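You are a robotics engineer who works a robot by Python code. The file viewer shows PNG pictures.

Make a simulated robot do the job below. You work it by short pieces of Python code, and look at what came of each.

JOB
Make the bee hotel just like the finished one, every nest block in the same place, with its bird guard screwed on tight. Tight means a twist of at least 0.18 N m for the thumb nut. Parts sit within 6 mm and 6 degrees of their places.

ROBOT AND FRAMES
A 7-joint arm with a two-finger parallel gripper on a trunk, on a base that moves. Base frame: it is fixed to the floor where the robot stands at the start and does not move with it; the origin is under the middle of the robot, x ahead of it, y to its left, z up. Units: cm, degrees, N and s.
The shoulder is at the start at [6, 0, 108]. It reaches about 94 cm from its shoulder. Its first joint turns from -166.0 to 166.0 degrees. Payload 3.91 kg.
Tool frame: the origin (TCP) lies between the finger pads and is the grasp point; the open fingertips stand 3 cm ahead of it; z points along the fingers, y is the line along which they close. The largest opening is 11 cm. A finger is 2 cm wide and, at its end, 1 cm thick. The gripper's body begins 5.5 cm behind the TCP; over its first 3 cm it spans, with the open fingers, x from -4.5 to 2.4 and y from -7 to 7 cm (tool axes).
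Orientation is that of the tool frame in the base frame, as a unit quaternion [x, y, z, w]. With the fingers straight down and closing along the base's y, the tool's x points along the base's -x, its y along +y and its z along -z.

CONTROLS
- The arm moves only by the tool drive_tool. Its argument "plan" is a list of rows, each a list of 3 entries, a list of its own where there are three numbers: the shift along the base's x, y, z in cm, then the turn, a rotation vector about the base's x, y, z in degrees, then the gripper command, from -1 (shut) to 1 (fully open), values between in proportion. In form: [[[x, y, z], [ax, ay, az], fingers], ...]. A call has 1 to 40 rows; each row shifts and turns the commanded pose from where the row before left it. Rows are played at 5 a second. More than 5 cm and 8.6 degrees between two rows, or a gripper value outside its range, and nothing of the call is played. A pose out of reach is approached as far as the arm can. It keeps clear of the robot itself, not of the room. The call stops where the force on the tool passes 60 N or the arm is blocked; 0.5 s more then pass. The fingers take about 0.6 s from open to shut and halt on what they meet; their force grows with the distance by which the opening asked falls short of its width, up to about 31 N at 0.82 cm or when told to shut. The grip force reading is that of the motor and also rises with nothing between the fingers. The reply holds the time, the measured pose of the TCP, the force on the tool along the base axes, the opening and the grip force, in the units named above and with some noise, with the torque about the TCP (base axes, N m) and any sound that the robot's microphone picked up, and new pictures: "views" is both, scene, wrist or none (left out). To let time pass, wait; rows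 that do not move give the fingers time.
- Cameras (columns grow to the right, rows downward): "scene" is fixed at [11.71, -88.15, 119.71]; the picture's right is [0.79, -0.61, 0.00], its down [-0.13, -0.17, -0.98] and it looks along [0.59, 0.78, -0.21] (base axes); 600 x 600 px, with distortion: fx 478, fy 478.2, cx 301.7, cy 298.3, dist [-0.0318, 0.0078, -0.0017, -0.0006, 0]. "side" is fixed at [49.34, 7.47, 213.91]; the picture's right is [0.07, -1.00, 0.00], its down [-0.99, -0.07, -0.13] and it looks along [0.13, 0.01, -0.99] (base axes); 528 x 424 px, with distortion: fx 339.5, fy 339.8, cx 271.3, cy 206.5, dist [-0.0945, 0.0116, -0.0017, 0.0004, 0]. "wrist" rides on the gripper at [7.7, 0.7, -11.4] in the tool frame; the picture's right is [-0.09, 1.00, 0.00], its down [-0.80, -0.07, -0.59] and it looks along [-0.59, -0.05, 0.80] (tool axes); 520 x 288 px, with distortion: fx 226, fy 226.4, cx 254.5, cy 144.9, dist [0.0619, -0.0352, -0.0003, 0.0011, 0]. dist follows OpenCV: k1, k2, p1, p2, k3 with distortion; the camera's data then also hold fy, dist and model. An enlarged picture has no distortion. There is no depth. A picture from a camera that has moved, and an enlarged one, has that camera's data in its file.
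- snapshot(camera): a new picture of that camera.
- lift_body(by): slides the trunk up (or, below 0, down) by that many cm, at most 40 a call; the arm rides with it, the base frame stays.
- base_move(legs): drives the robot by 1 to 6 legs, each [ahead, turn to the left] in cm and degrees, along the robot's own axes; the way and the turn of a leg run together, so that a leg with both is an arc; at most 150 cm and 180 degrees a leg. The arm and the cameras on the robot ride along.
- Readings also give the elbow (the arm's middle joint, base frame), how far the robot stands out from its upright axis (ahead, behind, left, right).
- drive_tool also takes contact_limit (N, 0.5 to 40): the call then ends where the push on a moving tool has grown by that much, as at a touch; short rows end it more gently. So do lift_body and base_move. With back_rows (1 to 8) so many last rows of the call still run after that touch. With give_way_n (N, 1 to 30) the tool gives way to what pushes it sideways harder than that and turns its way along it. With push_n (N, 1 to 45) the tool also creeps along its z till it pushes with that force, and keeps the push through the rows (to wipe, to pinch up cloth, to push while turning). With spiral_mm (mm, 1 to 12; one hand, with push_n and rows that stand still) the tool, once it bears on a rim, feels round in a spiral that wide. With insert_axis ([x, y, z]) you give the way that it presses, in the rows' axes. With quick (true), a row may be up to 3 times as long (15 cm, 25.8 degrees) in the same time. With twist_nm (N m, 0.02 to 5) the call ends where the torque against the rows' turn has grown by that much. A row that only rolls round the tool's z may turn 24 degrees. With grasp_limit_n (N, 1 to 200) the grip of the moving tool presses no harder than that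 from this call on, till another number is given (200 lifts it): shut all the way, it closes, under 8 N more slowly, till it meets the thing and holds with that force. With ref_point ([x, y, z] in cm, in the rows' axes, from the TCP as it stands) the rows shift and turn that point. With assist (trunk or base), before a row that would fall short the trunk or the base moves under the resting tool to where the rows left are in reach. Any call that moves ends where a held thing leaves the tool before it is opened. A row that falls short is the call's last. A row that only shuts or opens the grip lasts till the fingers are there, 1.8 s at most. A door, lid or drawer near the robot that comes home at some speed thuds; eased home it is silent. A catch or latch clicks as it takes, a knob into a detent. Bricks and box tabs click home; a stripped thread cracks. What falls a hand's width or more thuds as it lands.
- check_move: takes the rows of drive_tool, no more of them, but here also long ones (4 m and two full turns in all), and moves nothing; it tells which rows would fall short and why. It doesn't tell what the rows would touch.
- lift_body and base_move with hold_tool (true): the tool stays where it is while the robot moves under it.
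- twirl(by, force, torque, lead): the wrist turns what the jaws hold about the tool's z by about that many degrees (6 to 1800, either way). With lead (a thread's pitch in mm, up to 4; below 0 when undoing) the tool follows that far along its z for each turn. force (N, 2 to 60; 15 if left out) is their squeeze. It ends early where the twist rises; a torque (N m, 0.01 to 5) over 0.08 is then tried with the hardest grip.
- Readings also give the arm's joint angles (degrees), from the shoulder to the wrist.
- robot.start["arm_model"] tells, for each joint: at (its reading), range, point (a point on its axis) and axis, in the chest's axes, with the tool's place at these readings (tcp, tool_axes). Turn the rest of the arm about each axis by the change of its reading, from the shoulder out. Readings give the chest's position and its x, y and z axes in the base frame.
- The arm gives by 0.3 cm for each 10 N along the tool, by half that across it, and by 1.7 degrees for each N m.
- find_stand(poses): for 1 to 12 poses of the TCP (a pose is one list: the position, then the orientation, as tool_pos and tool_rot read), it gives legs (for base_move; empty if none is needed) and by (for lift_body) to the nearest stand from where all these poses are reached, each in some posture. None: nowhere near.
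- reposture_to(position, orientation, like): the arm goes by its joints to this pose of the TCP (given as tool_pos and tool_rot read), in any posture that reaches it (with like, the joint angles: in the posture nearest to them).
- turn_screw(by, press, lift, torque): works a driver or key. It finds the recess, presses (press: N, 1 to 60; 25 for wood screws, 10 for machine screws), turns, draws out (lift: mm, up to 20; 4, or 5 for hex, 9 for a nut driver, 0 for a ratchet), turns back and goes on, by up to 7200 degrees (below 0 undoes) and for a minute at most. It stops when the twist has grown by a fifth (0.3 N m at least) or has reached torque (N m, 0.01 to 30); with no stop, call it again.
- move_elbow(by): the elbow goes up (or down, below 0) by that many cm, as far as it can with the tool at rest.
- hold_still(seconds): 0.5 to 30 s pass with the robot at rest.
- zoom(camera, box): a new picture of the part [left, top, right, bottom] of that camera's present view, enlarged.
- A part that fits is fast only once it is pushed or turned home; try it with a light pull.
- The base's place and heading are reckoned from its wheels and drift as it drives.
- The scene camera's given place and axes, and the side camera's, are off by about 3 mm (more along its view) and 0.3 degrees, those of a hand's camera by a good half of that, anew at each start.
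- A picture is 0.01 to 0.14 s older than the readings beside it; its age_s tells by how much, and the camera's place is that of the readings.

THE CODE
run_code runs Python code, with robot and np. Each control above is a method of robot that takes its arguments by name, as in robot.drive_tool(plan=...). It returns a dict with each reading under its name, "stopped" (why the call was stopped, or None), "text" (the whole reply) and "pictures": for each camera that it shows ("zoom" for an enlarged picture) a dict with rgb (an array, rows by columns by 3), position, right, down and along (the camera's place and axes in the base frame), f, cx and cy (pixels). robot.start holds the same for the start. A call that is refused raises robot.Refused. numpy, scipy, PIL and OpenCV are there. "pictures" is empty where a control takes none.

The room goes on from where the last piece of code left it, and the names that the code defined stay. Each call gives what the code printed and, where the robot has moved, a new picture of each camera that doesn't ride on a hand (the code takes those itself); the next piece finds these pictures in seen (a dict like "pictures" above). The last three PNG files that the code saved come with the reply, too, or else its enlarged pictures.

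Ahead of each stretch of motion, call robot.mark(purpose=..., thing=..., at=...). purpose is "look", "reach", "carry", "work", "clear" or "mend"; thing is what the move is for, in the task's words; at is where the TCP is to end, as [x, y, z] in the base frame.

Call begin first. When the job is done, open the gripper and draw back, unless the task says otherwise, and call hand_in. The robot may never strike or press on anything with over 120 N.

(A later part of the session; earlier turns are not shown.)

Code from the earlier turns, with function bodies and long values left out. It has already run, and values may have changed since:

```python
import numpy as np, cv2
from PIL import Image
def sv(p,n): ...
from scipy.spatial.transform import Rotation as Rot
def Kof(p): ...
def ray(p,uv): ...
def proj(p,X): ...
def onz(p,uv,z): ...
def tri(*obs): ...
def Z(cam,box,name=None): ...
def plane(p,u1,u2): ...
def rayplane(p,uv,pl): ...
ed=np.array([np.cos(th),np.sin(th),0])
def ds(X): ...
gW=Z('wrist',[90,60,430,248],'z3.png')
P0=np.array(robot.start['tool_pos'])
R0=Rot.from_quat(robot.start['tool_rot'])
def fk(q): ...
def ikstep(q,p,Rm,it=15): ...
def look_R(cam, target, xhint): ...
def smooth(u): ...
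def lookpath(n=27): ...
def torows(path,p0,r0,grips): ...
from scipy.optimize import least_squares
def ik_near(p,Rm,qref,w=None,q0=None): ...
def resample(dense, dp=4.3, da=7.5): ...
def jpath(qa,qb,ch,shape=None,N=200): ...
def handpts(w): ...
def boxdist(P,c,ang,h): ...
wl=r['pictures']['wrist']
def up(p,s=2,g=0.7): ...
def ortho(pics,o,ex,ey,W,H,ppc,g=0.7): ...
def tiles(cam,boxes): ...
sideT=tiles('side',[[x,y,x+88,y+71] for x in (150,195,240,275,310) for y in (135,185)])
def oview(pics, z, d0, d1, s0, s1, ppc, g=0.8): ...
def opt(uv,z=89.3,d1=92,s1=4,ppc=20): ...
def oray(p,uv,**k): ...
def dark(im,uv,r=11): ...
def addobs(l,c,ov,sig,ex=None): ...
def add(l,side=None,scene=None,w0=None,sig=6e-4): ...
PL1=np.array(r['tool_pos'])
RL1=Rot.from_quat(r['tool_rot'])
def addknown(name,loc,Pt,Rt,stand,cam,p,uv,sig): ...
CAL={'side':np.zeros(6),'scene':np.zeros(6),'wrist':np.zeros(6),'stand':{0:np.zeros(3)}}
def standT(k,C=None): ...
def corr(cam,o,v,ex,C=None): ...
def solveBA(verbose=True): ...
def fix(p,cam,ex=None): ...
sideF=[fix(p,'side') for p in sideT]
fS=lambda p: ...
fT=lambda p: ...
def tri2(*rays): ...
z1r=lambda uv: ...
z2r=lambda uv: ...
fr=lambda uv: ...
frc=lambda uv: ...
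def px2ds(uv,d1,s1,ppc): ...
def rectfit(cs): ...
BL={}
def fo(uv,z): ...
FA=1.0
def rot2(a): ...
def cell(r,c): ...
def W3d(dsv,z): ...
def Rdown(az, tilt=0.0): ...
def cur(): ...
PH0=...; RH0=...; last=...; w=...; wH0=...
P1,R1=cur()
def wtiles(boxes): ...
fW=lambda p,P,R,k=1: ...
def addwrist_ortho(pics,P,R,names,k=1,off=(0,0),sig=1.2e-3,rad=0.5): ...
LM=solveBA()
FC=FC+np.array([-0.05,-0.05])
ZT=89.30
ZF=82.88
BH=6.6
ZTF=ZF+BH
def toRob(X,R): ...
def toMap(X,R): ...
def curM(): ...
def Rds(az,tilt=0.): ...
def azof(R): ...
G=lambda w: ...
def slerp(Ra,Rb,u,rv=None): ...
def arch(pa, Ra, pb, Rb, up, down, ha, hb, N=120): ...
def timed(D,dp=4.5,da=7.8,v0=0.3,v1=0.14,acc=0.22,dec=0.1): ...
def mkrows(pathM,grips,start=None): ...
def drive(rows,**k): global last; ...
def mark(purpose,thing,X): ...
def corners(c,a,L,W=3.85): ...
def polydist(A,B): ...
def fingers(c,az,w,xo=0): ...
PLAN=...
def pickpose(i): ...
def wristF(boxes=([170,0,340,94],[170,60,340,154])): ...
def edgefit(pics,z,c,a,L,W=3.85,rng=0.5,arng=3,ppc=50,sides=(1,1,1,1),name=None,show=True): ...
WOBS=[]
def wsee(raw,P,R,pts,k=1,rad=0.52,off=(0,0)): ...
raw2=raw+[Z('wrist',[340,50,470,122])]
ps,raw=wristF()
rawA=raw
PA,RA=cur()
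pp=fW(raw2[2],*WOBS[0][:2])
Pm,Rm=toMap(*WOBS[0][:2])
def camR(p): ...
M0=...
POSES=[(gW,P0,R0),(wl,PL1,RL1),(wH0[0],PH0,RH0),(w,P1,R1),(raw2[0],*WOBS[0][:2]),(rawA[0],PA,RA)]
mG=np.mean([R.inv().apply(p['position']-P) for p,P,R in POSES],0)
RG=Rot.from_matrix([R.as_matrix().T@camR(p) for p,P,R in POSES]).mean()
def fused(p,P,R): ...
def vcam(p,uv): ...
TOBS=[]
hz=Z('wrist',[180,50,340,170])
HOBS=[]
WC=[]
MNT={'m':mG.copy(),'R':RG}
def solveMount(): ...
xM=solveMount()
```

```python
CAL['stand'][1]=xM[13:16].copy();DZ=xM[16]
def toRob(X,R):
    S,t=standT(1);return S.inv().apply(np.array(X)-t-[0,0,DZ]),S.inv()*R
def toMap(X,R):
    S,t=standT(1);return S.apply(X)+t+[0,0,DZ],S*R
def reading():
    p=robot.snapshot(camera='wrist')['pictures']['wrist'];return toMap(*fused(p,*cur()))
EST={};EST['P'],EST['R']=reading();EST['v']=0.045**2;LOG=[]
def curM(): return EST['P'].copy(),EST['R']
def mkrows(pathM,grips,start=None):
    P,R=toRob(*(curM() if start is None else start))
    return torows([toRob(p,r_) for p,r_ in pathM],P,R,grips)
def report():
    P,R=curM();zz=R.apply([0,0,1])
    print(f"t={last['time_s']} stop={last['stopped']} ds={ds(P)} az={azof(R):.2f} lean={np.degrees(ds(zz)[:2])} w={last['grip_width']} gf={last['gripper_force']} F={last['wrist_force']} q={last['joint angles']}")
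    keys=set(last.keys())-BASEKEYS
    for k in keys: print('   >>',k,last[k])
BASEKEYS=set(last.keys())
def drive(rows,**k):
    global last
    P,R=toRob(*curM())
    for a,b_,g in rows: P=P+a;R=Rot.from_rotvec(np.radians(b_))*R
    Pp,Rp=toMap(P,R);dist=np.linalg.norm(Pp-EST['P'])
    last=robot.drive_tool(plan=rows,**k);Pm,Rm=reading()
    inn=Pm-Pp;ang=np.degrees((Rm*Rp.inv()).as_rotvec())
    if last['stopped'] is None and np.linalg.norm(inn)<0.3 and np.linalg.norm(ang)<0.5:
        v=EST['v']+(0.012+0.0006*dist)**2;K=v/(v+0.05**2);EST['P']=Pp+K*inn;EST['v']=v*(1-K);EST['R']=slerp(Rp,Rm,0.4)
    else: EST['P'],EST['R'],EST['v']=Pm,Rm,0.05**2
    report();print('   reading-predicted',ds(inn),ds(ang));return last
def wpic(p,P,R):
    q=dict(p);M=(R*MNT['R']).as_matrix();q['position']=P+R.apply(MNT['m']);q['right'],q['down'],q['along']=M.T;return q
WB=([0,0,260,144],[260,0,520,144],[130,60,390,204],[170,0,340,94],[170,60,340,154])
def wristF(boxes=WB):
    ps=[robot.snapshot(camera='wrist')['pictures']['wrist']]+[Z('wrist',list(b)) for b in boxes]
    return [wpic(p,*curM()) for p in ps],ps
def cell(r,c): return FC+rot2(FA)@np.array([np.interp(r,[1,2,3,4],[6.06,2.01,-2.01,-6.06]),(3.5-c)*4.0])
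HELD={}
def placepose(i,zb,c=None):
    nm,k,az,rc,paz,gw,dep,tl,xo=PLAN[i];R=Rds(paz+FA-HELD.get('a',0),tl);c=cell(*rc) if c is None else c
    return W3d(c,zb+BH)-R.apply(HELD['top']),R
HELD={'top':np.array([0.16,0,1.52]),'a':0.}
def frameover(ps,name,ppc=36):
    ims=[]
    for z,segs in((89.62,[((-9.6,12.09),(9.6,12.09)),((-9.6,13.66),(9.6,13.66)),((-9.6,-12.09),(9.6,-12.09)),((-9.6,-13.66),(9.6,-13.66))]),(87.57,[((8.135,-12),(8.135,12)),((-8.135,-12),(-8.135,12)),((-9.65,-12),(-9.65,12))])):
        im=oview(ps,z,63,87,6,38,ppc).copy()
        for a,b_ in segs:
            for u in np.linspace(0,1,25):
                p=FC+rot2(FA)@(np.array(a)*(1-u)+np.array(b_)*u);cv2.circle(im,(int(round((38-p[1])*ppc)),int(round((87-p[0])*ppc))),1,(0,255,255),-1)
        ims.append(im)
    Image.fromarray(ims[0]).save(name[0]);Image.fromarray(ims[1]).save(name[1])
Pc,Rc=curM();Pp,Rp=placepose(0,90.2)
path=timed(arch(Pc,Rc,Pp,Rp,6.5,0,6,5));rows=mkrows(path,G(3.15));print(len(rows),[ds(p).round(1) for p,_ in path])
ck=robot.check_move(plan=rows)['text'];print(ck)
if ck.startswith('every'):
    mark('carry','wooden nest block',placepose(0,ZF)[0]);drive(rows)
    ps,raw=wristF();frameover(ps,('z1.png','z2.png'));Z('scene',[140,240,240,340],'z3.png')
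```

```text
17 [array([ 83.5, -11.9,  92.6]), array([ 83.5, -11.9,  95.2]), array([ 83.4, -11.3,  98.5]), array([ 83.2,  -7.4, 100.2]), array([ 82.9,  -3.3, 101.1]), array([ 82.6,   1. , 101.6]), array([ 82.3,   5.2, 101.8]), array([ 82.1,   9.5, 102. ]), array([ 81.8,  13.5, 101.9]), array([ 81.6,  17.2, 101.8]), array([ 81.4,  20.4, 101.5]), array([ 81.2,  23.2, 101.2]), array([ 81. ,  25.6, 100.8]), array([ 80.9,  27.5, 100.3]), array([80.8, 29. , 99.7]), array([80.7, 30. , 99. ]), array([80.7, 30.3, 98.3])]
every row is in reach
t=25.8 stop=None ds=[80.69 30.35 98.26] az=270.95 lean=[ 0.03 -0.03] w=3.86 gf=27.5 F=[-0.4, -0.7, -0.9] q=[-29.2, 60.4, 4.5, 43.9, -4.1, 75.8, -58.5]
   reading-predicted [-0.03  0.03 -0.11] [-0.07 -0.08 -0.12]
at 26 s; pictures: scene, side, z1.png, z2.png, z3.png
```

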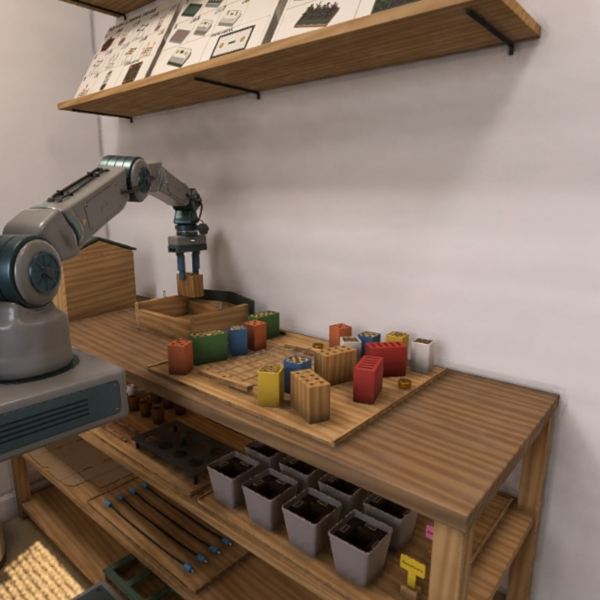

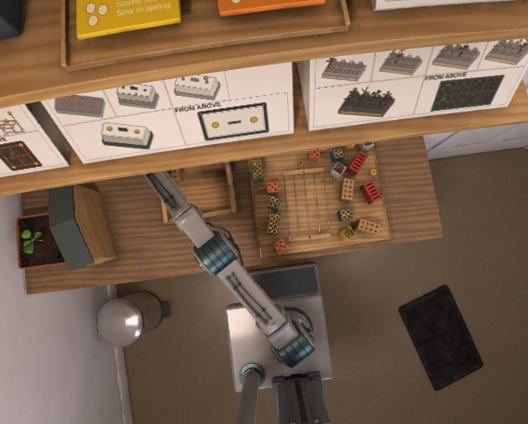

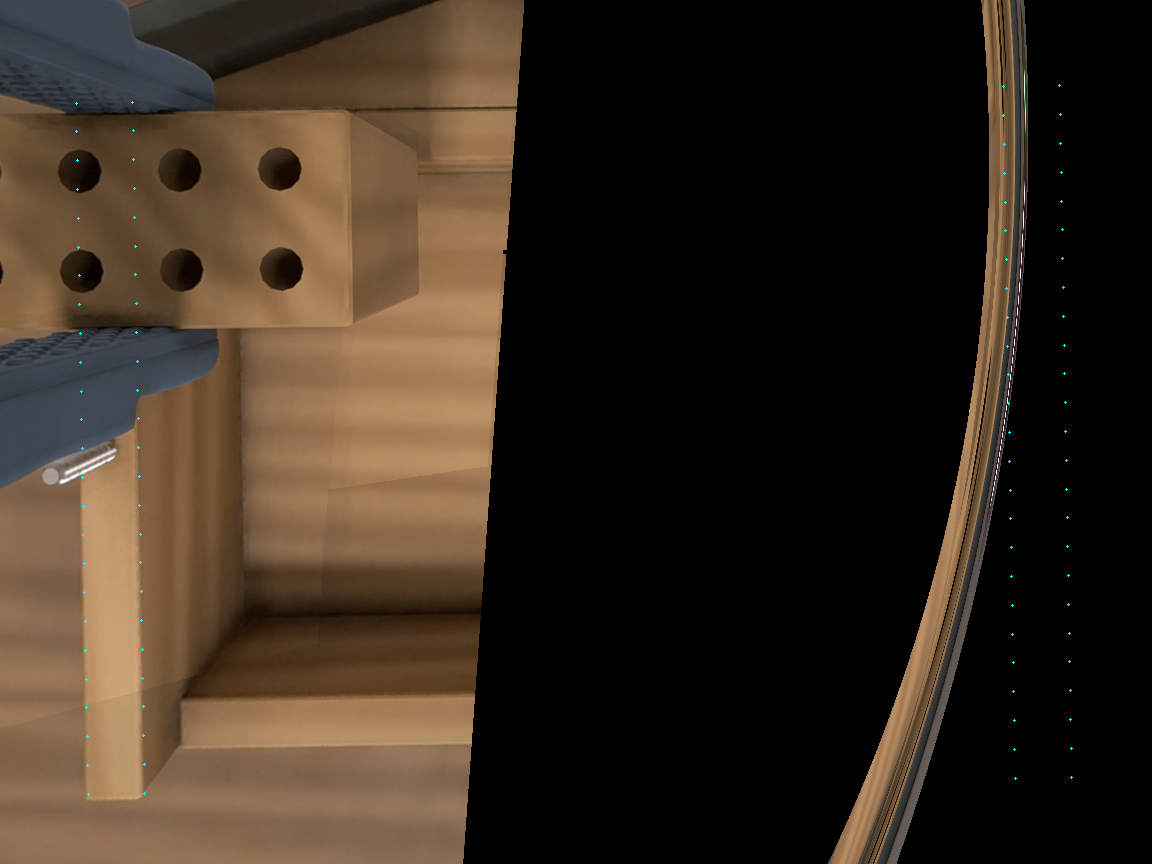

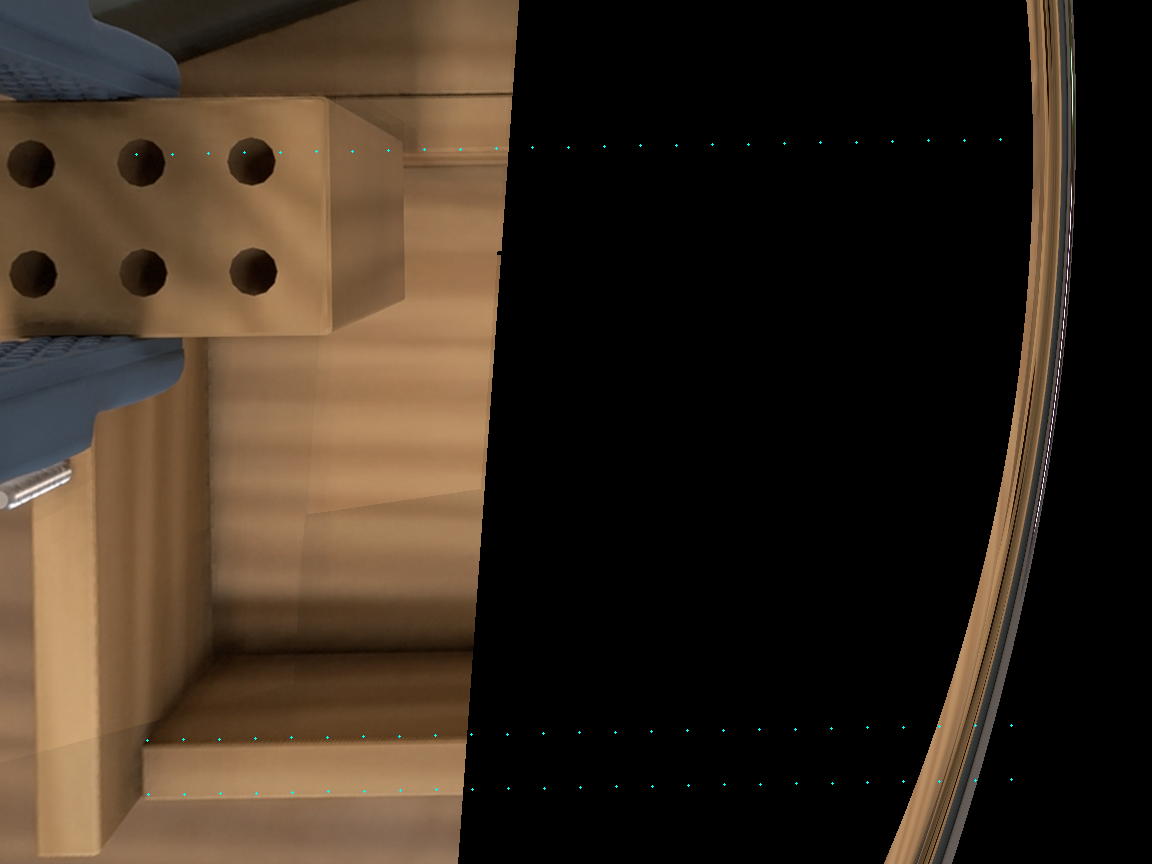

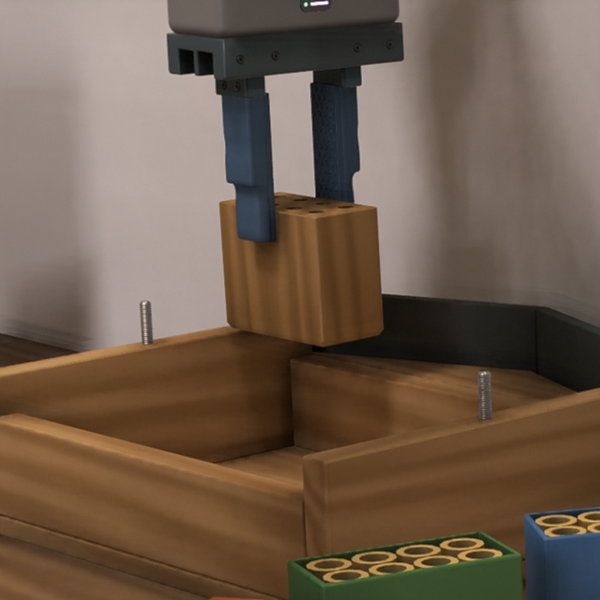

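```python
def F3(u,v,z): return W3d(FC+rot2(FA)@np.array([u,v]),z)
def profile(pics,z,axis,at,rng,half=0.6):
    eu=F3(1,0,0)-F3(0,0,0);ev=F3(0,1,0)-F3(0,0,0)
    if axis=='u': im=ortho(pics,F3(at-half,rng[0],z),eu,ev,2*half,rng[1]-rng[0],100,1)
    else: im=ortho(pics,F3(rng[0],at-half,z),ev,eu,2*half,rng[1]-rng[0],100,1)
    pr=im.astype(float).mean(0);from scipy.ndimage import gaussian_filter1d as gf
    g=gf(pr.mean(1),2,order=1);pk=[i for i in range(2,len(g)-2) if abs(g[i])>=abs(g[i-1]) and abs(g[i])>abs(g[i+1])]
    pk=sorted(pk,key=lambda i:-abs(g[i]))[:3]
    return [(round(at-half+i/100,2),round(float(g[i]),1)) for i in pk]
for nm,pp in(('wrist',ps),('side',sideF)):
    print(nm)
    print(' left in',profile(pp,89.62,'v',12.09,(-9,-2)),'left out',profile(pp,89.62,'v',13.66,(-9,-2)))
    print(' left end',profile(pp,89.62,'u',-9.65,(12.4,13.4)))
    print(' front in',profile(pp,87.57,'u',-8.135,(4,10)),'front out',profile(pp,87.57,'u',-9.68,(4,10)))
    print(' back in',profile(pp,87.57,'u',8.135,(2.2,4.2)),'seam',profile(pp,87.57,'u',9.68,(2.2,4.2)))
    print(' floor left',profile(pp,82.88,'v',12.09,(-6,0)),'floor back',profile(pp,82.88,'u',8.135,(2.2,4.2)),'floor front',profile(pp,82.88,'u',-8.135,(4,10)))
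P,R=curM();top=P+R.apply(HELD['top'])
c,a,_=edgefit(ps,top[2],ds(top)[:2],azof(R),7.8,name='z1.png');print('in hand',R.inv().apply(W3d(c,top[2])-P),a-azof(R))
hz=Z('wrist',[180,50,340,170]);print([np.array(dark(hz['rgb'],np.array(uv)/2,21))*2 for uv in [(418,156),(564,143),(461,497),(580,489)]])
```

```text
wrist
 left in [(12.14, 4.3), (12.34, -0.4), (11.66, 0.4)] left out [(13.7, -3.7), (13.3, -0.3), (13.84, 0.3)]
 left end [(-9.77, 5.9), (-9.68, -1.7), (-10.01, 0.4)]
 front in [(-8.37, -3.7), (-8.26, -3.5), (-8.46, 0.5)] front out [(-9.79, 5.4), (-9.71, -1.4), (-9.88, -0.5)]
 back in [(7.71, 3.4), (7.94, 2.2), (8.07, 2.0)] seam [(9.69, 8.6), (9.61, -6.3), (9.56, -4.9)]
 floor left [(12.19, -2.3), (12.04, -0.7), (12.52, 0.3)] floor back [(8.17, 3.2), (8.61, 1.9), (8.46, 1.9)] floor front [(-8.21, -1.1), (-8.07, 0.5), (-8.01, 0.5)]
side
 left in [(12.18, 5.0), (11.63, -0.8), (11.91, 0.6)] left out [(13.72, -4.3), (13.86, 0.4), (13.31, -0.4)]
 left end [(-9.56, 4.1), (-9.79, 1.4), (-9.42, -1.3)]
 front in [(-8.02, -4.6), (-7.86, 0.4), (-8.22, 0.4)] front out [(-9.56, 5.0), (-9.78, 1.9), (-10.01, 1.8)]
 back in [(8.19, 2.0), (8.3, -1.5), (7.91, 1.2)] seam [(9.67, -6.1), (9.79, 6.0), (9.9, -1.3)]
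 floor left [(12.21, -1.4), (12.65, 0.5), (12.53, 0.4)] floor back [(8.46, 1.6), (8.29, -0.7), (8.12, -0.3)] floor front [(-8.23, -0.4), (-7.58, 0.4), (-8.38, -0.3)]
in hand [0.15 0.04 1.52] 0.07200000000000273
[array([417.29, 155.22]), array([563.3 , 142.99]), array([459.32, 491.07]), array([579.6 , 487.98])]
at 26 s; pictures: z1.png
```

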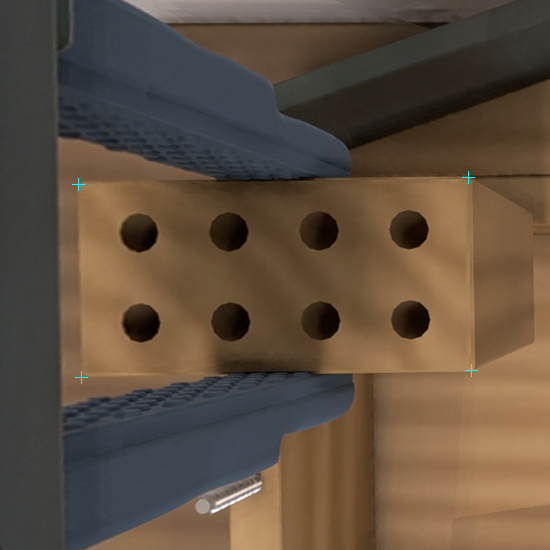

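```python
def handpts2(w):
    P=[[x,sy*(w/2+t),z] for sy in(-1,1) for x in(-1,1) for z,t in((3,0),(3,1),(0,1.5),(-5.5,1.5))]
    P+=[[x,y,z] for x in(-2.4,2.4) for y in(-5.9,5.9) for z in(-5.5,-11)]+[[-4.5,y,z] for y in(-2.3,2.3) for z in(-6,-10)]
    P+=[[4.8*np.cos(a),4.8*np.sin(a),z] for a in np.arange(8)*np.pi/4 for z in(-13,-21)]+[[x,y,z] for x in(6,10.5) for y in(-2,3) for z in(-10,-14.5)]
    return np.array(P)
def wallgap(path,w=6): return round(92-max(float(((p+r_.apply(handpts2(w)))@ed).max()) for p,r_ in path),1)
def bow(D,amt):
    n=len(D);P=np.array([p for p,_ in D]);h=np.r_[0,np.cumsum(np.linalg.norm(np.diff(P[:,:2],axis=0),axis=1))];u=h/max(h[-1],1e-6)
    return [(p-ed*amt*4*x*(1-x),r_) for (p,r_),x in zip(D,u)]
def lower(i,zb,c=None,lim=7):
    Pc,Rc=curM();Pt,Rt=placepose(i,zb,c);dz=Pc[2]-Pt[2]
    path=[(np.r_[Pt[:2],Pc[2]-h],Rt) for h in(0.4,dz*0.4,dz*0.72,dz-0.35,dz)]
    rows=mkrows(path,G(PLAN[i][5]-0.7));drive(rows,contact_limit=lim)
    ok=curM()[0][2]-Pt[2]<0.3;print('lowered' if ok else 'STOPPED HIGH',curM()[0][2]-Pt[2]);return ok
def release_reach(i,wrel,wnow):
    # open, draw back and flow on to pick i
    nm,k,az,rc,paz,gw,dep,tl,xo=PLAN[i];Pc,Rc=curM();Pg,Rg=pickpose(i)
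    D=bow(arch(Pc,Rc,Pg,Rg,2.5,3.0,7,7),3 if BL[k]['c'][0]>78 else 0);path=timed(D)
    gr=np.interp(np.arange(len(path)),[0,1,5],[G(wrel),G(wrel),G(gw+1.3)]);rows=mkrows(path,gr)
    ck=robot.check_move(plan=rows)['text'];wg=wallgap(path,gw+1.3);print(len(rows),ck,'wall',wg)
    assert ck.startswith('every') and wg>1.2
    mark('clear',NAME(PLAN[i-1][1]),Pc+[0,0,4]);drive([[[0,0,0],[0,0,0],G(wrel)]])
    mark('reach',NAME(k),Pg);drive(mkrows(path,gr))
def NAME(k): return {'W':'wooden','Y':'yellow','O':'orange','R':'red','B':'blue','G':'green','Wh':'white'}[k.rstrip('123')]+' nest block'
PLACED={}
def survey(name='z1.png',new=None):
    ps=[fT(Z('side',b)) for b in([150,150,238,221],[160,160,248,231])];im=oview(ps,ZTF,63,86,7,37,36).copy()
    for i in PLACED:
        nm,k,az,rc,paz,gw,dep,tl,xo=PLAN[i];L=BL[k]['L'];a0=FA+(90 if rc[1]%1 else 0)
        c,a,_=edgefit(ps,ZTF,cell(*rc),a0,L,rng=0.35,arng=2) if (new is None or i in new) else PLACED[i]
        PLACED[i]=(c,a)
        if new is None or i in new: print(nm,k,'off (u,v)',rot2(-FA)@(c-cell(*rc)),'turn',round(a-a0,2))
        for p in corners(c,a,L): cv2.drawMarker(im,(int(round((37-p[1])*36)),int(round((86-p[0])*36))),(0,255,255),cv2.MARKER_CROSS,8,1)
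    Image.fromarray(im).save(name)
EST['P']=EST['P']+W3d([0.10,0.02],-0.05)
if lower(0,ZF+0.03):
    release_reach(1,4.7,3.15);PLACED[0]=None;survey()
    ps,raw=wristF();b=BL['Y2'];c,a,_=edgefit(ps,ZT,b['c'],b['a'],3.85,name='z2.png');print(c-b['c'],a-b['a'])
```

```text
t=29.9 stop=None ds=[80.66 30.27 91.08] az=271.16 lean=[-0.   -0.02] w=3.86 gf=28.2 F=[-0.3, -0.3, -0.9] q=[-28.9, 64.0, 4.6, 48.2, -4.6, 68.0, -58.8]
   reading-predicted [-0.1  -0.17  0.12] [-0.05  0.01  0.4 ]
lowered 0.047438362445291204
22 every row is in reach wall 3.1
t=30.5 stop=None ds=[80.68 30.27 91.12] az=271.24 lean=[ 0.   -0.04] w=4.65 gf=0.1 F=[-0.8, -0.1, -0.7] q=[-29.0, 64.2, 4.6, 47.7, -4.6, 68.3, -58.7]
   reading-predicted [0.04 0.02 0.12] [-0.05 -0.01  0.19]
t=35.4 stop=None ds=[ 85.87 -38.17  90.88] az=185.64 lean=[14.74  1.4 ] w=5.18 gf=0.0 F=[0.3, 0.3, 0.0] q=[24.9, 62.4, -9.4, 53.4, 20.9, 53.5, -45.2]
   reading-predicted [-0.02 -0.02  0.03] [-0.13  0.04  0.11]
A W1 off (u,v) [ 0.01 -0.08] turn 0.0
[0.04 0.13] 0.6720000000000006
at 35 s; pictures: scene, side, z1.png, z2.png
```

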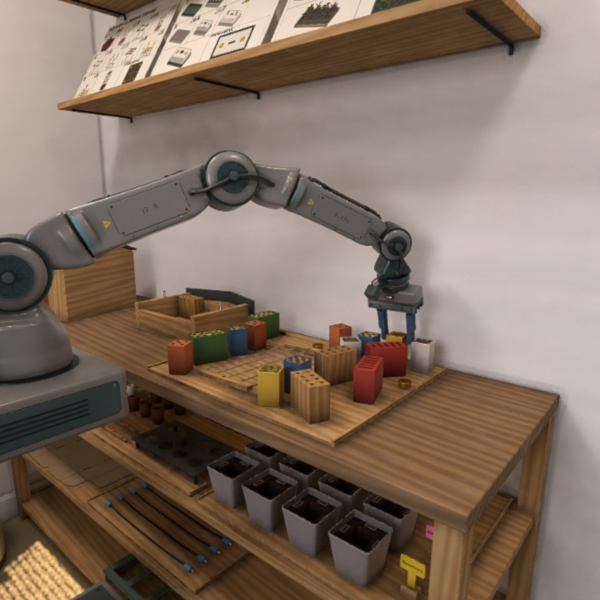

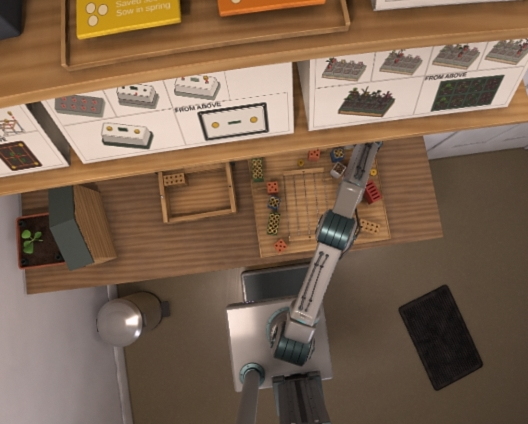

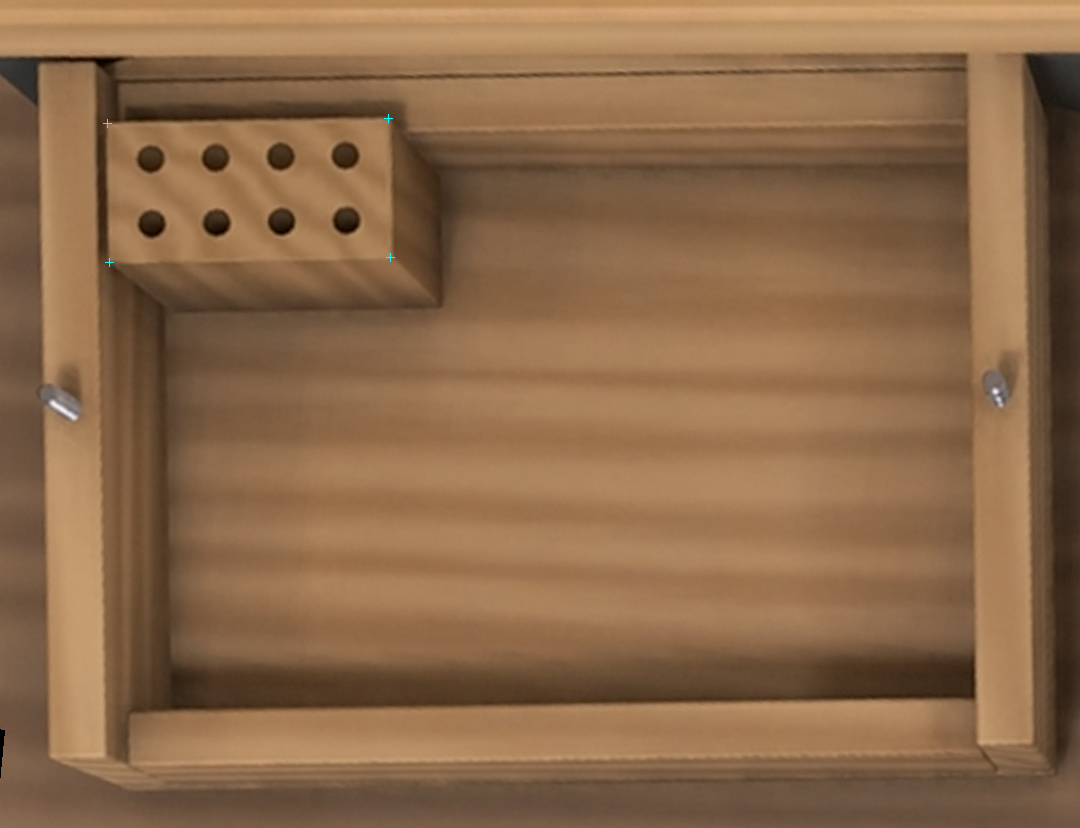

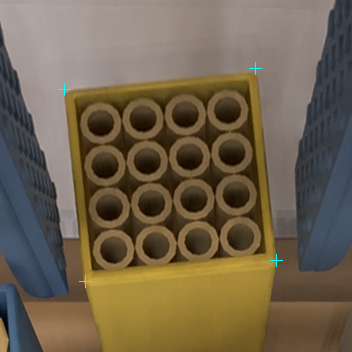

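```python
IB=([170,0,340,94],[170,60,340,154])
def inhand(i,ontray,name):
    nm,k,az,rc,paz,gw,dep,tl,xo=PLAN[i];b=BL[k];P,R=curM();ps,raw=wristF(([130,0,390,144],[130,50,390,194])+IB)
    if ontray: z=ZT;c0=b['c'];a0=b['a']
    else: t=P+R.apply(HELD['top']);z=t[2];c0=ds(t)[:2];a0=azof(R)+(90 if gw>6 else 0)
    c,a,_=edgefit(ps,z,c0,a0,b['L'],rng=0.35,arng=2,name=name);h=R.inv().apply(W3d(c,z)-P);da=(a-azof(R)+45)%90-45
    print('in hand',h,round(da,2));return h,da
def grip_carry(i,c=None):
    nm,k,az,rc,paz,gw,dep,tl,xo=PLAN[i]
    drive([[[0,0,0],[0,0,0],G(gw-0.7)]]);assert abs(last['grip_width']-gw)<0.3
    h,da=inhand(i,True,'z1.png');assert abs(h[1])<0.25
    HELD['top']=np.array([h[0],0,h[2]]);HELD['a']=0.
    Pc,Rc=curM();Pp,Rp=placepose(i,90.3,c)
    D=bow(arch(Pc,Rc,Pp,Rp,6.5,0,6,5.5),2.5 if min(BL[k]['c'][0],cell(*rc)[0])>77 else 0);path=timed(D);rows=mkrows(path,G(gw-0.7))
    ck=robot.check_move(plan=rows)['text'];wg=wallgap(path,gw);print(len(rows),ck,'wall',wg);assert ck.startswith('every') and wg>1.2
    mark('carry',NAME(k),placepose(i,ZF,c)[0]);drive(rows);assert last['stopped'] is None and abs(last['grip_width']-gw)<0.3
    return inhand(i,False,'z2.png')
grip_carry(1)
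ps,raw=wristF()
print(' left in',profile(ps,89.62,'v',12.09,(-9,-2)),' front in',profile(ps,87.57,'u',-8.135,(0,8)),'front out',profile(ps,87.57,'u',-9.68,(0,8)),'seam',profile(ps,87.57,'u',9.68,(-2,-0.5)))
Z('scene',[150,245,250,345],'z3.png');
```

```text
t=36.2 stop=None ds=[ 85.87 -38.17  90.87] az=185.68 lean=[14.73  1.38] w=3.82 gf=24.5 F=[1.2, -0.6, 0.7] q=[24.9, 62.5, -9.4, 53.3, 20.9, 53.5, -45.1]
   reading-predicted [ 0.01 -0.01 -0.02] [-0.08  0.02  0.06]
in hand [-0.3   0.02  1.7 ] 0.22
21 every row is in reach wall 3.1
t=40.8 stop=None ds=[80.77 23.51 98.54] az=270.92 lean=[-0.24 14.77] w=3.82 gf=24.5 F=[0.7, 0.2, 0.1] q=[-14.9, 49.9, 12.4, 65.9, 5.2, 59.5, -70.8]
   reading-predicted [-0.09  0.11  0.13] [-0.14 -0.   -0.2 ]
in hand [-0.13  0.02  1.66] 0.0
 left in [(12.03, 2.9), (12.3, -0.4), (11.54, 0.2)]  front in [(-8.17, -3.9), (-8.27, -3.4), (-8.38, 0.6)] front out [(-9.7, 5.7), (-9.6, -1.1), (-9.79, -0.4)] seam [(9.69, 8.1), (9.61, -6.0), (9.56, -4.9)]
at 41 s; pictures: scene, side, z1.png, z2.png, z3.png
```

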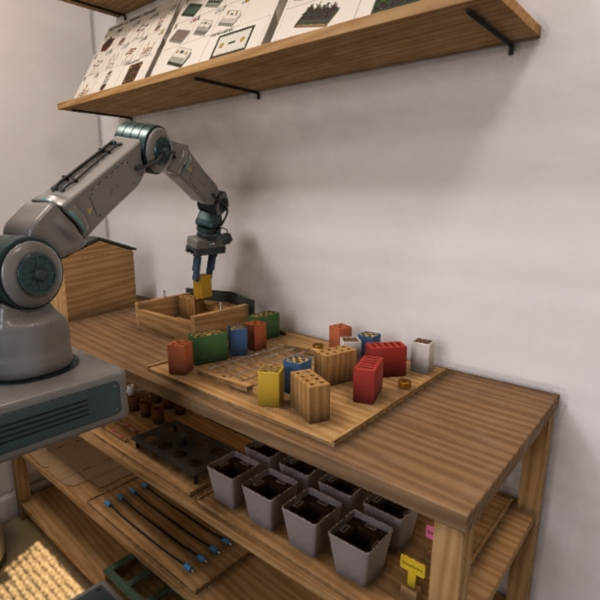

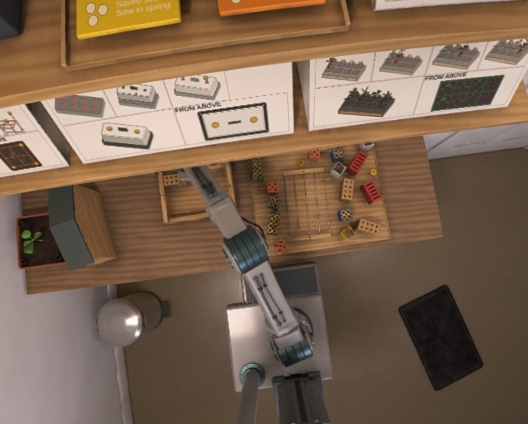

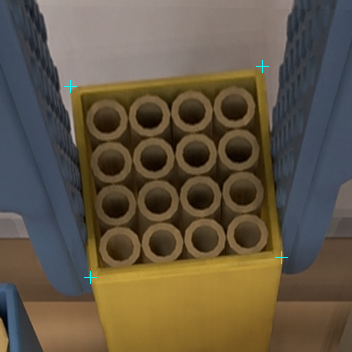

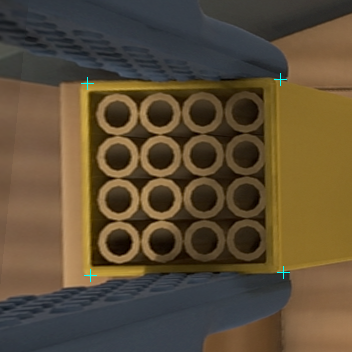

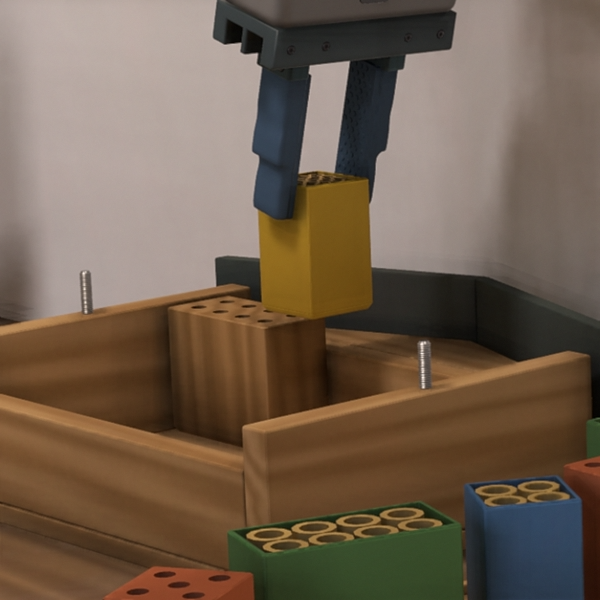

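```python
print(' right in',profile([fT(p) for p in sideT],89.62,'v',-12.09,(-9,-2)),'right out',profile([fT(p) for p in sideT],89.62,'v',-13.66,(-9,-2)))
print(' left in',profile([fT(p) for p in sideT],89.62,'v',12.09,(-9,-2)),'left out',profile([fT(p) for p in sideT],89.62,'v',13.66,(-9,-2)))
print(' front out',profile([fT(p) for p in sideT],87.57,'u',-9.65,(-10,10)),'front in',profile([fT(p) for p in sideT],87.57,'u',-8.1,(-10,10)),'seam',profile([fT(p) for p in sideT],87.57,'u',9.65,(-10,10)))
def hitbox(o,X,c,R,h):
    a=R.inv().apply(o-c);d_=R.inv().apply(X-o);d_[np.abs(d_)<1e-9]=1e-9
    t1=(-h-a)/d_;t2=(h-a)/d_;tn=np.minimum(t1,t2).max(1);tf=np.maximum(t1,t2).min(1)
    return (tn<tf)&(tn<0.985)&(tf>0)
def visible(X,p,i):
    X=np.atleast_2d(X);P,R=curM();o=p['position'];uv=proj(p,X);C=(X-o)@p['along']
    ok=(uv[:,0]>8)&(uv[:,0]<512)&(uv[:,1]>4)&(uv[:,1]<172-uv[:,0]*0.04)&(C>0)&(np.linalg.norm(X-o,axis=1)<C*1.65)
    wd=last['grip_width']
    for sy in(-1,1): ok&=~hitbox(o,X,P+R.apply([0,sy*(wd/2+0.75),-1.5]),R,np.array([1.35,1.1,4.8]))
    if i is not None:
        L=BL[PLAN[i][1]]['L'];h=np.array([L/2,1.93,3.3]) if PLAN[i][5]<6 else np.array([1.93,3.9,3.3])
        ok&=~hitbox(o,X,P+R.apply(HELD['top'])-[0,0,3.3],Rot.from_euler('z',azof(R)+12,degrees=True),h+0.35)
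    for j,(c,a) in PLACED.items():
        ok&=~hitbox(o,X,W3d(c,ZF+3.2),Rot.from_euler('z',a+12,degrees=True),np.array([BL[PLAN[j][1]]['L']/2+.15,2.08,3.3]))
    for sv_ in(-1,1): ok&=~hitbox(o,X,F3(0,sv_*12.9,86),Rot.from_euler('z',FA+12,degrees=True),np.array([9.7,0.9,3.5]))
    return ok
from scipy.ndimage import gaussian_filter1d as gf1
EDGES=[('v',12.13,89.62,+1),('v',13.67,89.62,-1),('v',-12.08,89.62,-1),('v',-13.63,89.62,+1),('u',-9.61,87.57,+1),('u',9.68,87.57,0)]
def holes(j):
    k=PLAN[j][1];c,a=PLACED[j]
    if k.startswith('O'): H_=[(0,0)]+[(x*1.05,y*1.05) for x in(-1,1) for y in(-1,1)]
    elif k[0]=='W' and k[1]!='h': H_=[(x*1.8,y*1.8) for x in(-1.5,-.5,.5,1.5) for y in(-.5,.5)]
    else: H_=[]
    return [W3d(c+rot2(a)@np.array(h),ZTF) for h in H_]
def framefix(i,apply=True):
    ps,raw=wristF();p=ps[0];o=p['position'];eu=F3(1,0,0)-F3(0,0,0);ev=F3(0,1,0)-F3(0,0,0);A=[];B=[];txt=[]
    def addrow(n,X,e,sg): A.append(np.array([n@eu,n@ev,n@(X-o)/(o[2]-X[2])])/sg);B.append(e/sg)
    for ax,at,z,pol in EDGES:
        ts=np.arange(-11.5,11.6,0.25) if ax=='u' else np.r_[np.arange(-9,-1.2,0.25),np.arange(1.5,9,0.25)]
        mk=(lambda t,dl:F3(at+dl,t,z)) if ax=='u' else (lambda t,dl:F3(t,at+dl,z))
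        v=visible([mk(t,0.12) for t in ts],p,i)&visible([mk(t,-0.12) for t in ts],p,i) if ax=='u' else visible([mk(t,0) for t in ts],p,i)
        if v.sum()<6: continue
        n=eu if ax=='u' else ev;t_=ev if ax=='u' else eu
        im=ortho(ps,mk(-12,-0.5),n,t_,1.0,24,100,1).astype(float).mean(2);rows_=np.clip(((ts[v]+12)*100).astype(int),0,2399)
        pr=np.mean([im[max(0,r_-12):r_+12].mean(0) for r_ in rows_],0)
        g=gf1(pr,2.5,order=1)*pol if pol else gf1(pr,3,order=2)*3
        j=15+np.argmax(g[15:85]);e=(j-50)/100
        if g[j]>1.2: addrow(n,mk(ts[v].mean(),0),e,0.06);txt.append(f'{ax}{at}:{e:+.2f}({g[j]:.0f})')
    for j in PLACED:
        E=[]
        for X in holes(j):
            if visible([X+dv for dv in(eu*.55,-eu*.55,ev*.55,-ev*.55)],p,i).all():
                c=ds(X);im=oview(ps,c[2],c[0]-1.5,c[0]+1.5,c[1]-1.5,c[1]+1.5,30);uv=dark(im,(45,45),17);E.append((X,opt(uv,c[2],c[0]+1.5,c[1]+1.5,30)-X))
        if E:
            X=np.mean([e[0] for e in E],0);e=np.median([e[1] for e in E],0)
            if np.linalg.norm(e)<0.4: addrow(eu,X,e@eu,0.04);addrow(ev,X,e@ev,0.04)
            txt.append(f'{PLAN[j][0]}x{len(E)}:({e@eu:+.2f},{e@ev:+.2f})')
    A+=[np.array([1,0,0])/0.1,np.array([0,1,0])/0.1,np.array([0,0,1])/0.1];B+=[-0.07/0.1,0,0]
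    x=np.linalg.lstsq(np.array(A),np.array(B),rcond=None)[0];print('seen',txt,'-> tool really at',-x)
    if apply: EST['P']=EST['P']-np.clip(x[0],-.25,.25)*eu-np.clip(x[1],-.25,.25)*ev-[0,0,np.clip(x[2],-.15,.15)]
    return -x
framefix(1,False);
```

```text
right in [(-12.05, -4.2), (-12.25, 0.5), (-11.91, 0.4)] right out [(-13.61, 5.0), (-14.22, 1.8), (-14.01, 1.2)]
 left in [(12.14, 5.0), (11.59, -0.8), (11.87, 0.6)] left out [(13.68, -4.2), (13.82, 0.4), (13.27, -0.4)]
 front out [(-9.63, 3.6), (-9.5, -1.0), (-10.22, 0.9)] front in [(-8.09, -5.5), (-7.94, 0.6), (-8.29, 0.5)] seam [(9.73, 4.6), (9.6, -4.6), (10.15, 1.0)]
seen ['v12.13:-0.09(3)', 'v13.67:-0.01(3)', 'u-9.61:-0.08(5)', 'u9.68:-0.02(4)'] -> tool really at [ 0.05  0.05 -0.01]
at 41 s; pictures: 157_zoom.png, 158_zoom.png, 159_zoom.png
```

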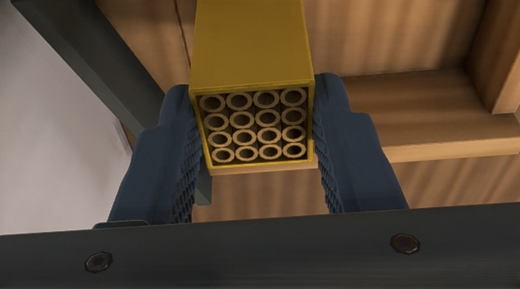

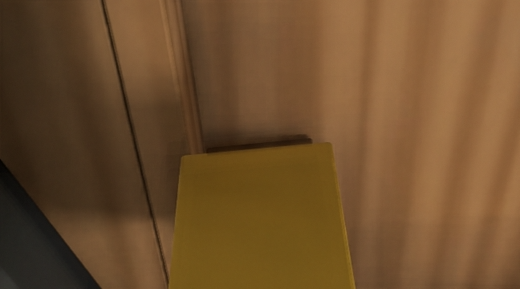

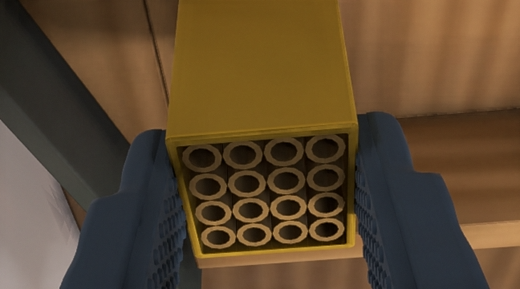

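```python
EDGES=[('v',12.13,89.62,+1),('v',13.68,89.62,-1),('v',-12.05,89.62,-1),('v',-13.61,89.62,+1),('u',-9.63,87.57,+1),('u',9.67,87.57,0)]
def cell(r,c): return FC+rot2(FA)@np.array([0.05+np.interp(r,[1,2,3,4],[6.06,2.01,-2.01,-6.06]),0.04+(3.5-c)*4.0])
def target(i):
    rc=PLAN[i][3];c=rot2(-FA)@(cell(*rc)-FC);h=np.array([3.92 if rc[0]%1 else 1.93,3.92 if rc[1]%1 else 1.93])
    lo=np.array([-8.09,-12.05]);hi=np.array([8.19,12.14])
    for j,(cj,aj) in PLACED.items():
        Q=(corners(cj,aj,BL[PLAN[j][1]]['L']+0.02,3.86)-FC)@rot2(-FA).T;mn,mx=Q.min(0),Q.max(0)
        for ax in(0,1):
            o=1-ax
            if mn[o]<c[o]+h[o]-0.6 and mx[o]>c[o]-h[o]+0.6:
                if mn[ax]>c[ax]: hi[ax]=min(hi[ax],mn[ax])
                else: lo[ax]=max(lo[ax],mx[ax])
    t=c.copy()
    for ax in(0,1):
        gl=c[ax]-h[ax]-lo[ax];gh=hi[ax]-c[ax]-h[ax]
        if gl<1 and gh<1: t[ax]+=(gh-gl)/2
        elif gl<1: t[ax]+=np.clip(gl,0.12,0.17)-gl
        elif gh<1: t[ax]-=np.clip(gh,0.12,0.17)-gh
    print('target shift',t-c,'gaps lo',t-h-lo,'hi',hi-t-h);return FC+rot2(FA)@t
def quiet(f,*a,**k): return f(*a,**k)
def step(i):
    # block i hangs over its cell: lower, release, fetch block i+1 and bring it over its cell
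    nm,k,az,rc,paz,gw,dep,tl,xo=PLAN[i];framefix(i);c=target(i)
    zb=ZF+0.0 if dep>1.2 else ZF+(3-HELD['top'][2])+0.17
    if not lower(i,zb,c): return
    release_reach(i+1,gw+0.8,None);PLACED[i]=None;survey('z3.png')
    grip_carry(i+1,target(i+1))
step(1)
```

```text
seen ['v12.13:-0.09(3)', 'v13.68:-0.03(3)', 'u-9.63:-0.06(5)', 'u9.67:-0.01(4)'] -> tool really at [ 0.04  0.05 -0.  ]
target shift [ 0.   -0.08] gaps lo [12.27 12.08] hi [0.15 0.12]
t=44.4 stop=None ds=[80.84 23.34 91.06] az=270.85 lean=[-0.25 14.82] w=3.82 gf=24.4 F=[-1.2, -0.6, 3.0] q=[-15.0, 55.3, 11.5, 68.4, 5.9, 51.8, -73.1]
   reading-predicted [-0.1  -0.18  0.02] [-0.01  0.08 -0.35]
lowered 0.007177961605549399
21 every row is in reach wall 3.3
t=45.0 stop=None ds=[80.85 23.34 91.03] az=270.98 lean=[-0.3  14.83] w=4.6 gf=0.1 F=[0.2, 0.3, 0.8] q=[-14.9, 55.4, 11.6, 68.3, 5.8, 51.8, -73.5]
   reading-predicted [ 0.05 -0.02 -0.09] [0.03 0.04 0.34]
t=49.6 stop=None ds=[ 83.8  -24.23  90.81] az=164.69 lean=[ 0.09 -0.07] w=5.12 gf=0.1 F=[-0.4, -0.3, 0.4] q=[6.4, 58.1, -20.2, 64.2, 19.5, 60.5, -11.9]
   reading-predicted [ 0.   -0.19  0.01] [-0.17 -0.23 -0.08]
A W1 off (u,v) [-0.04 -0.12] turn -0.07
B Y2 off (u,v) [-0.02 -0.26] turn 0.3
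target shift [ 0.   -0.25] gaps lo [12.27  7.91] hi [0.15 0.12]
t=50.8 stop=None ds=[ 83.79 -24.26  90.82] az=164.67 lean=[ 0.16 -0.1 ] w=3.86 gf=24.6 F=[-0.1, 0.4, 1.3] q=[6.4, 58.0, -20.1, 64.3, 19.6, 60.4, -12.0]
   reading-predicted [-0.02 -0.09  0.05] [-0.08 -0.16 -0.04]
in hand [-0.06 -0.02  1.52] -0.5
21 every row is in reach wall 3.3
t=55.7 stop=None ds=[80.9  19.9  98.39] az=271.08 lean=[-0.07 -0.12] w=3.86 gf=24.6 F=[-0.1, -0.3, -1.0] q=[-20.7, 50.4, 4.3, 63.0, -3.7, 66.8, -66.4]
   reading-predicted [-0.08 -0.03 -0.06] [-0.29  0.17  0.21]
in hand [-0.05  0.03  1.52] -0.46
at 56 s; pictures: scene, side, z3.png, z1.png, z2.png
```

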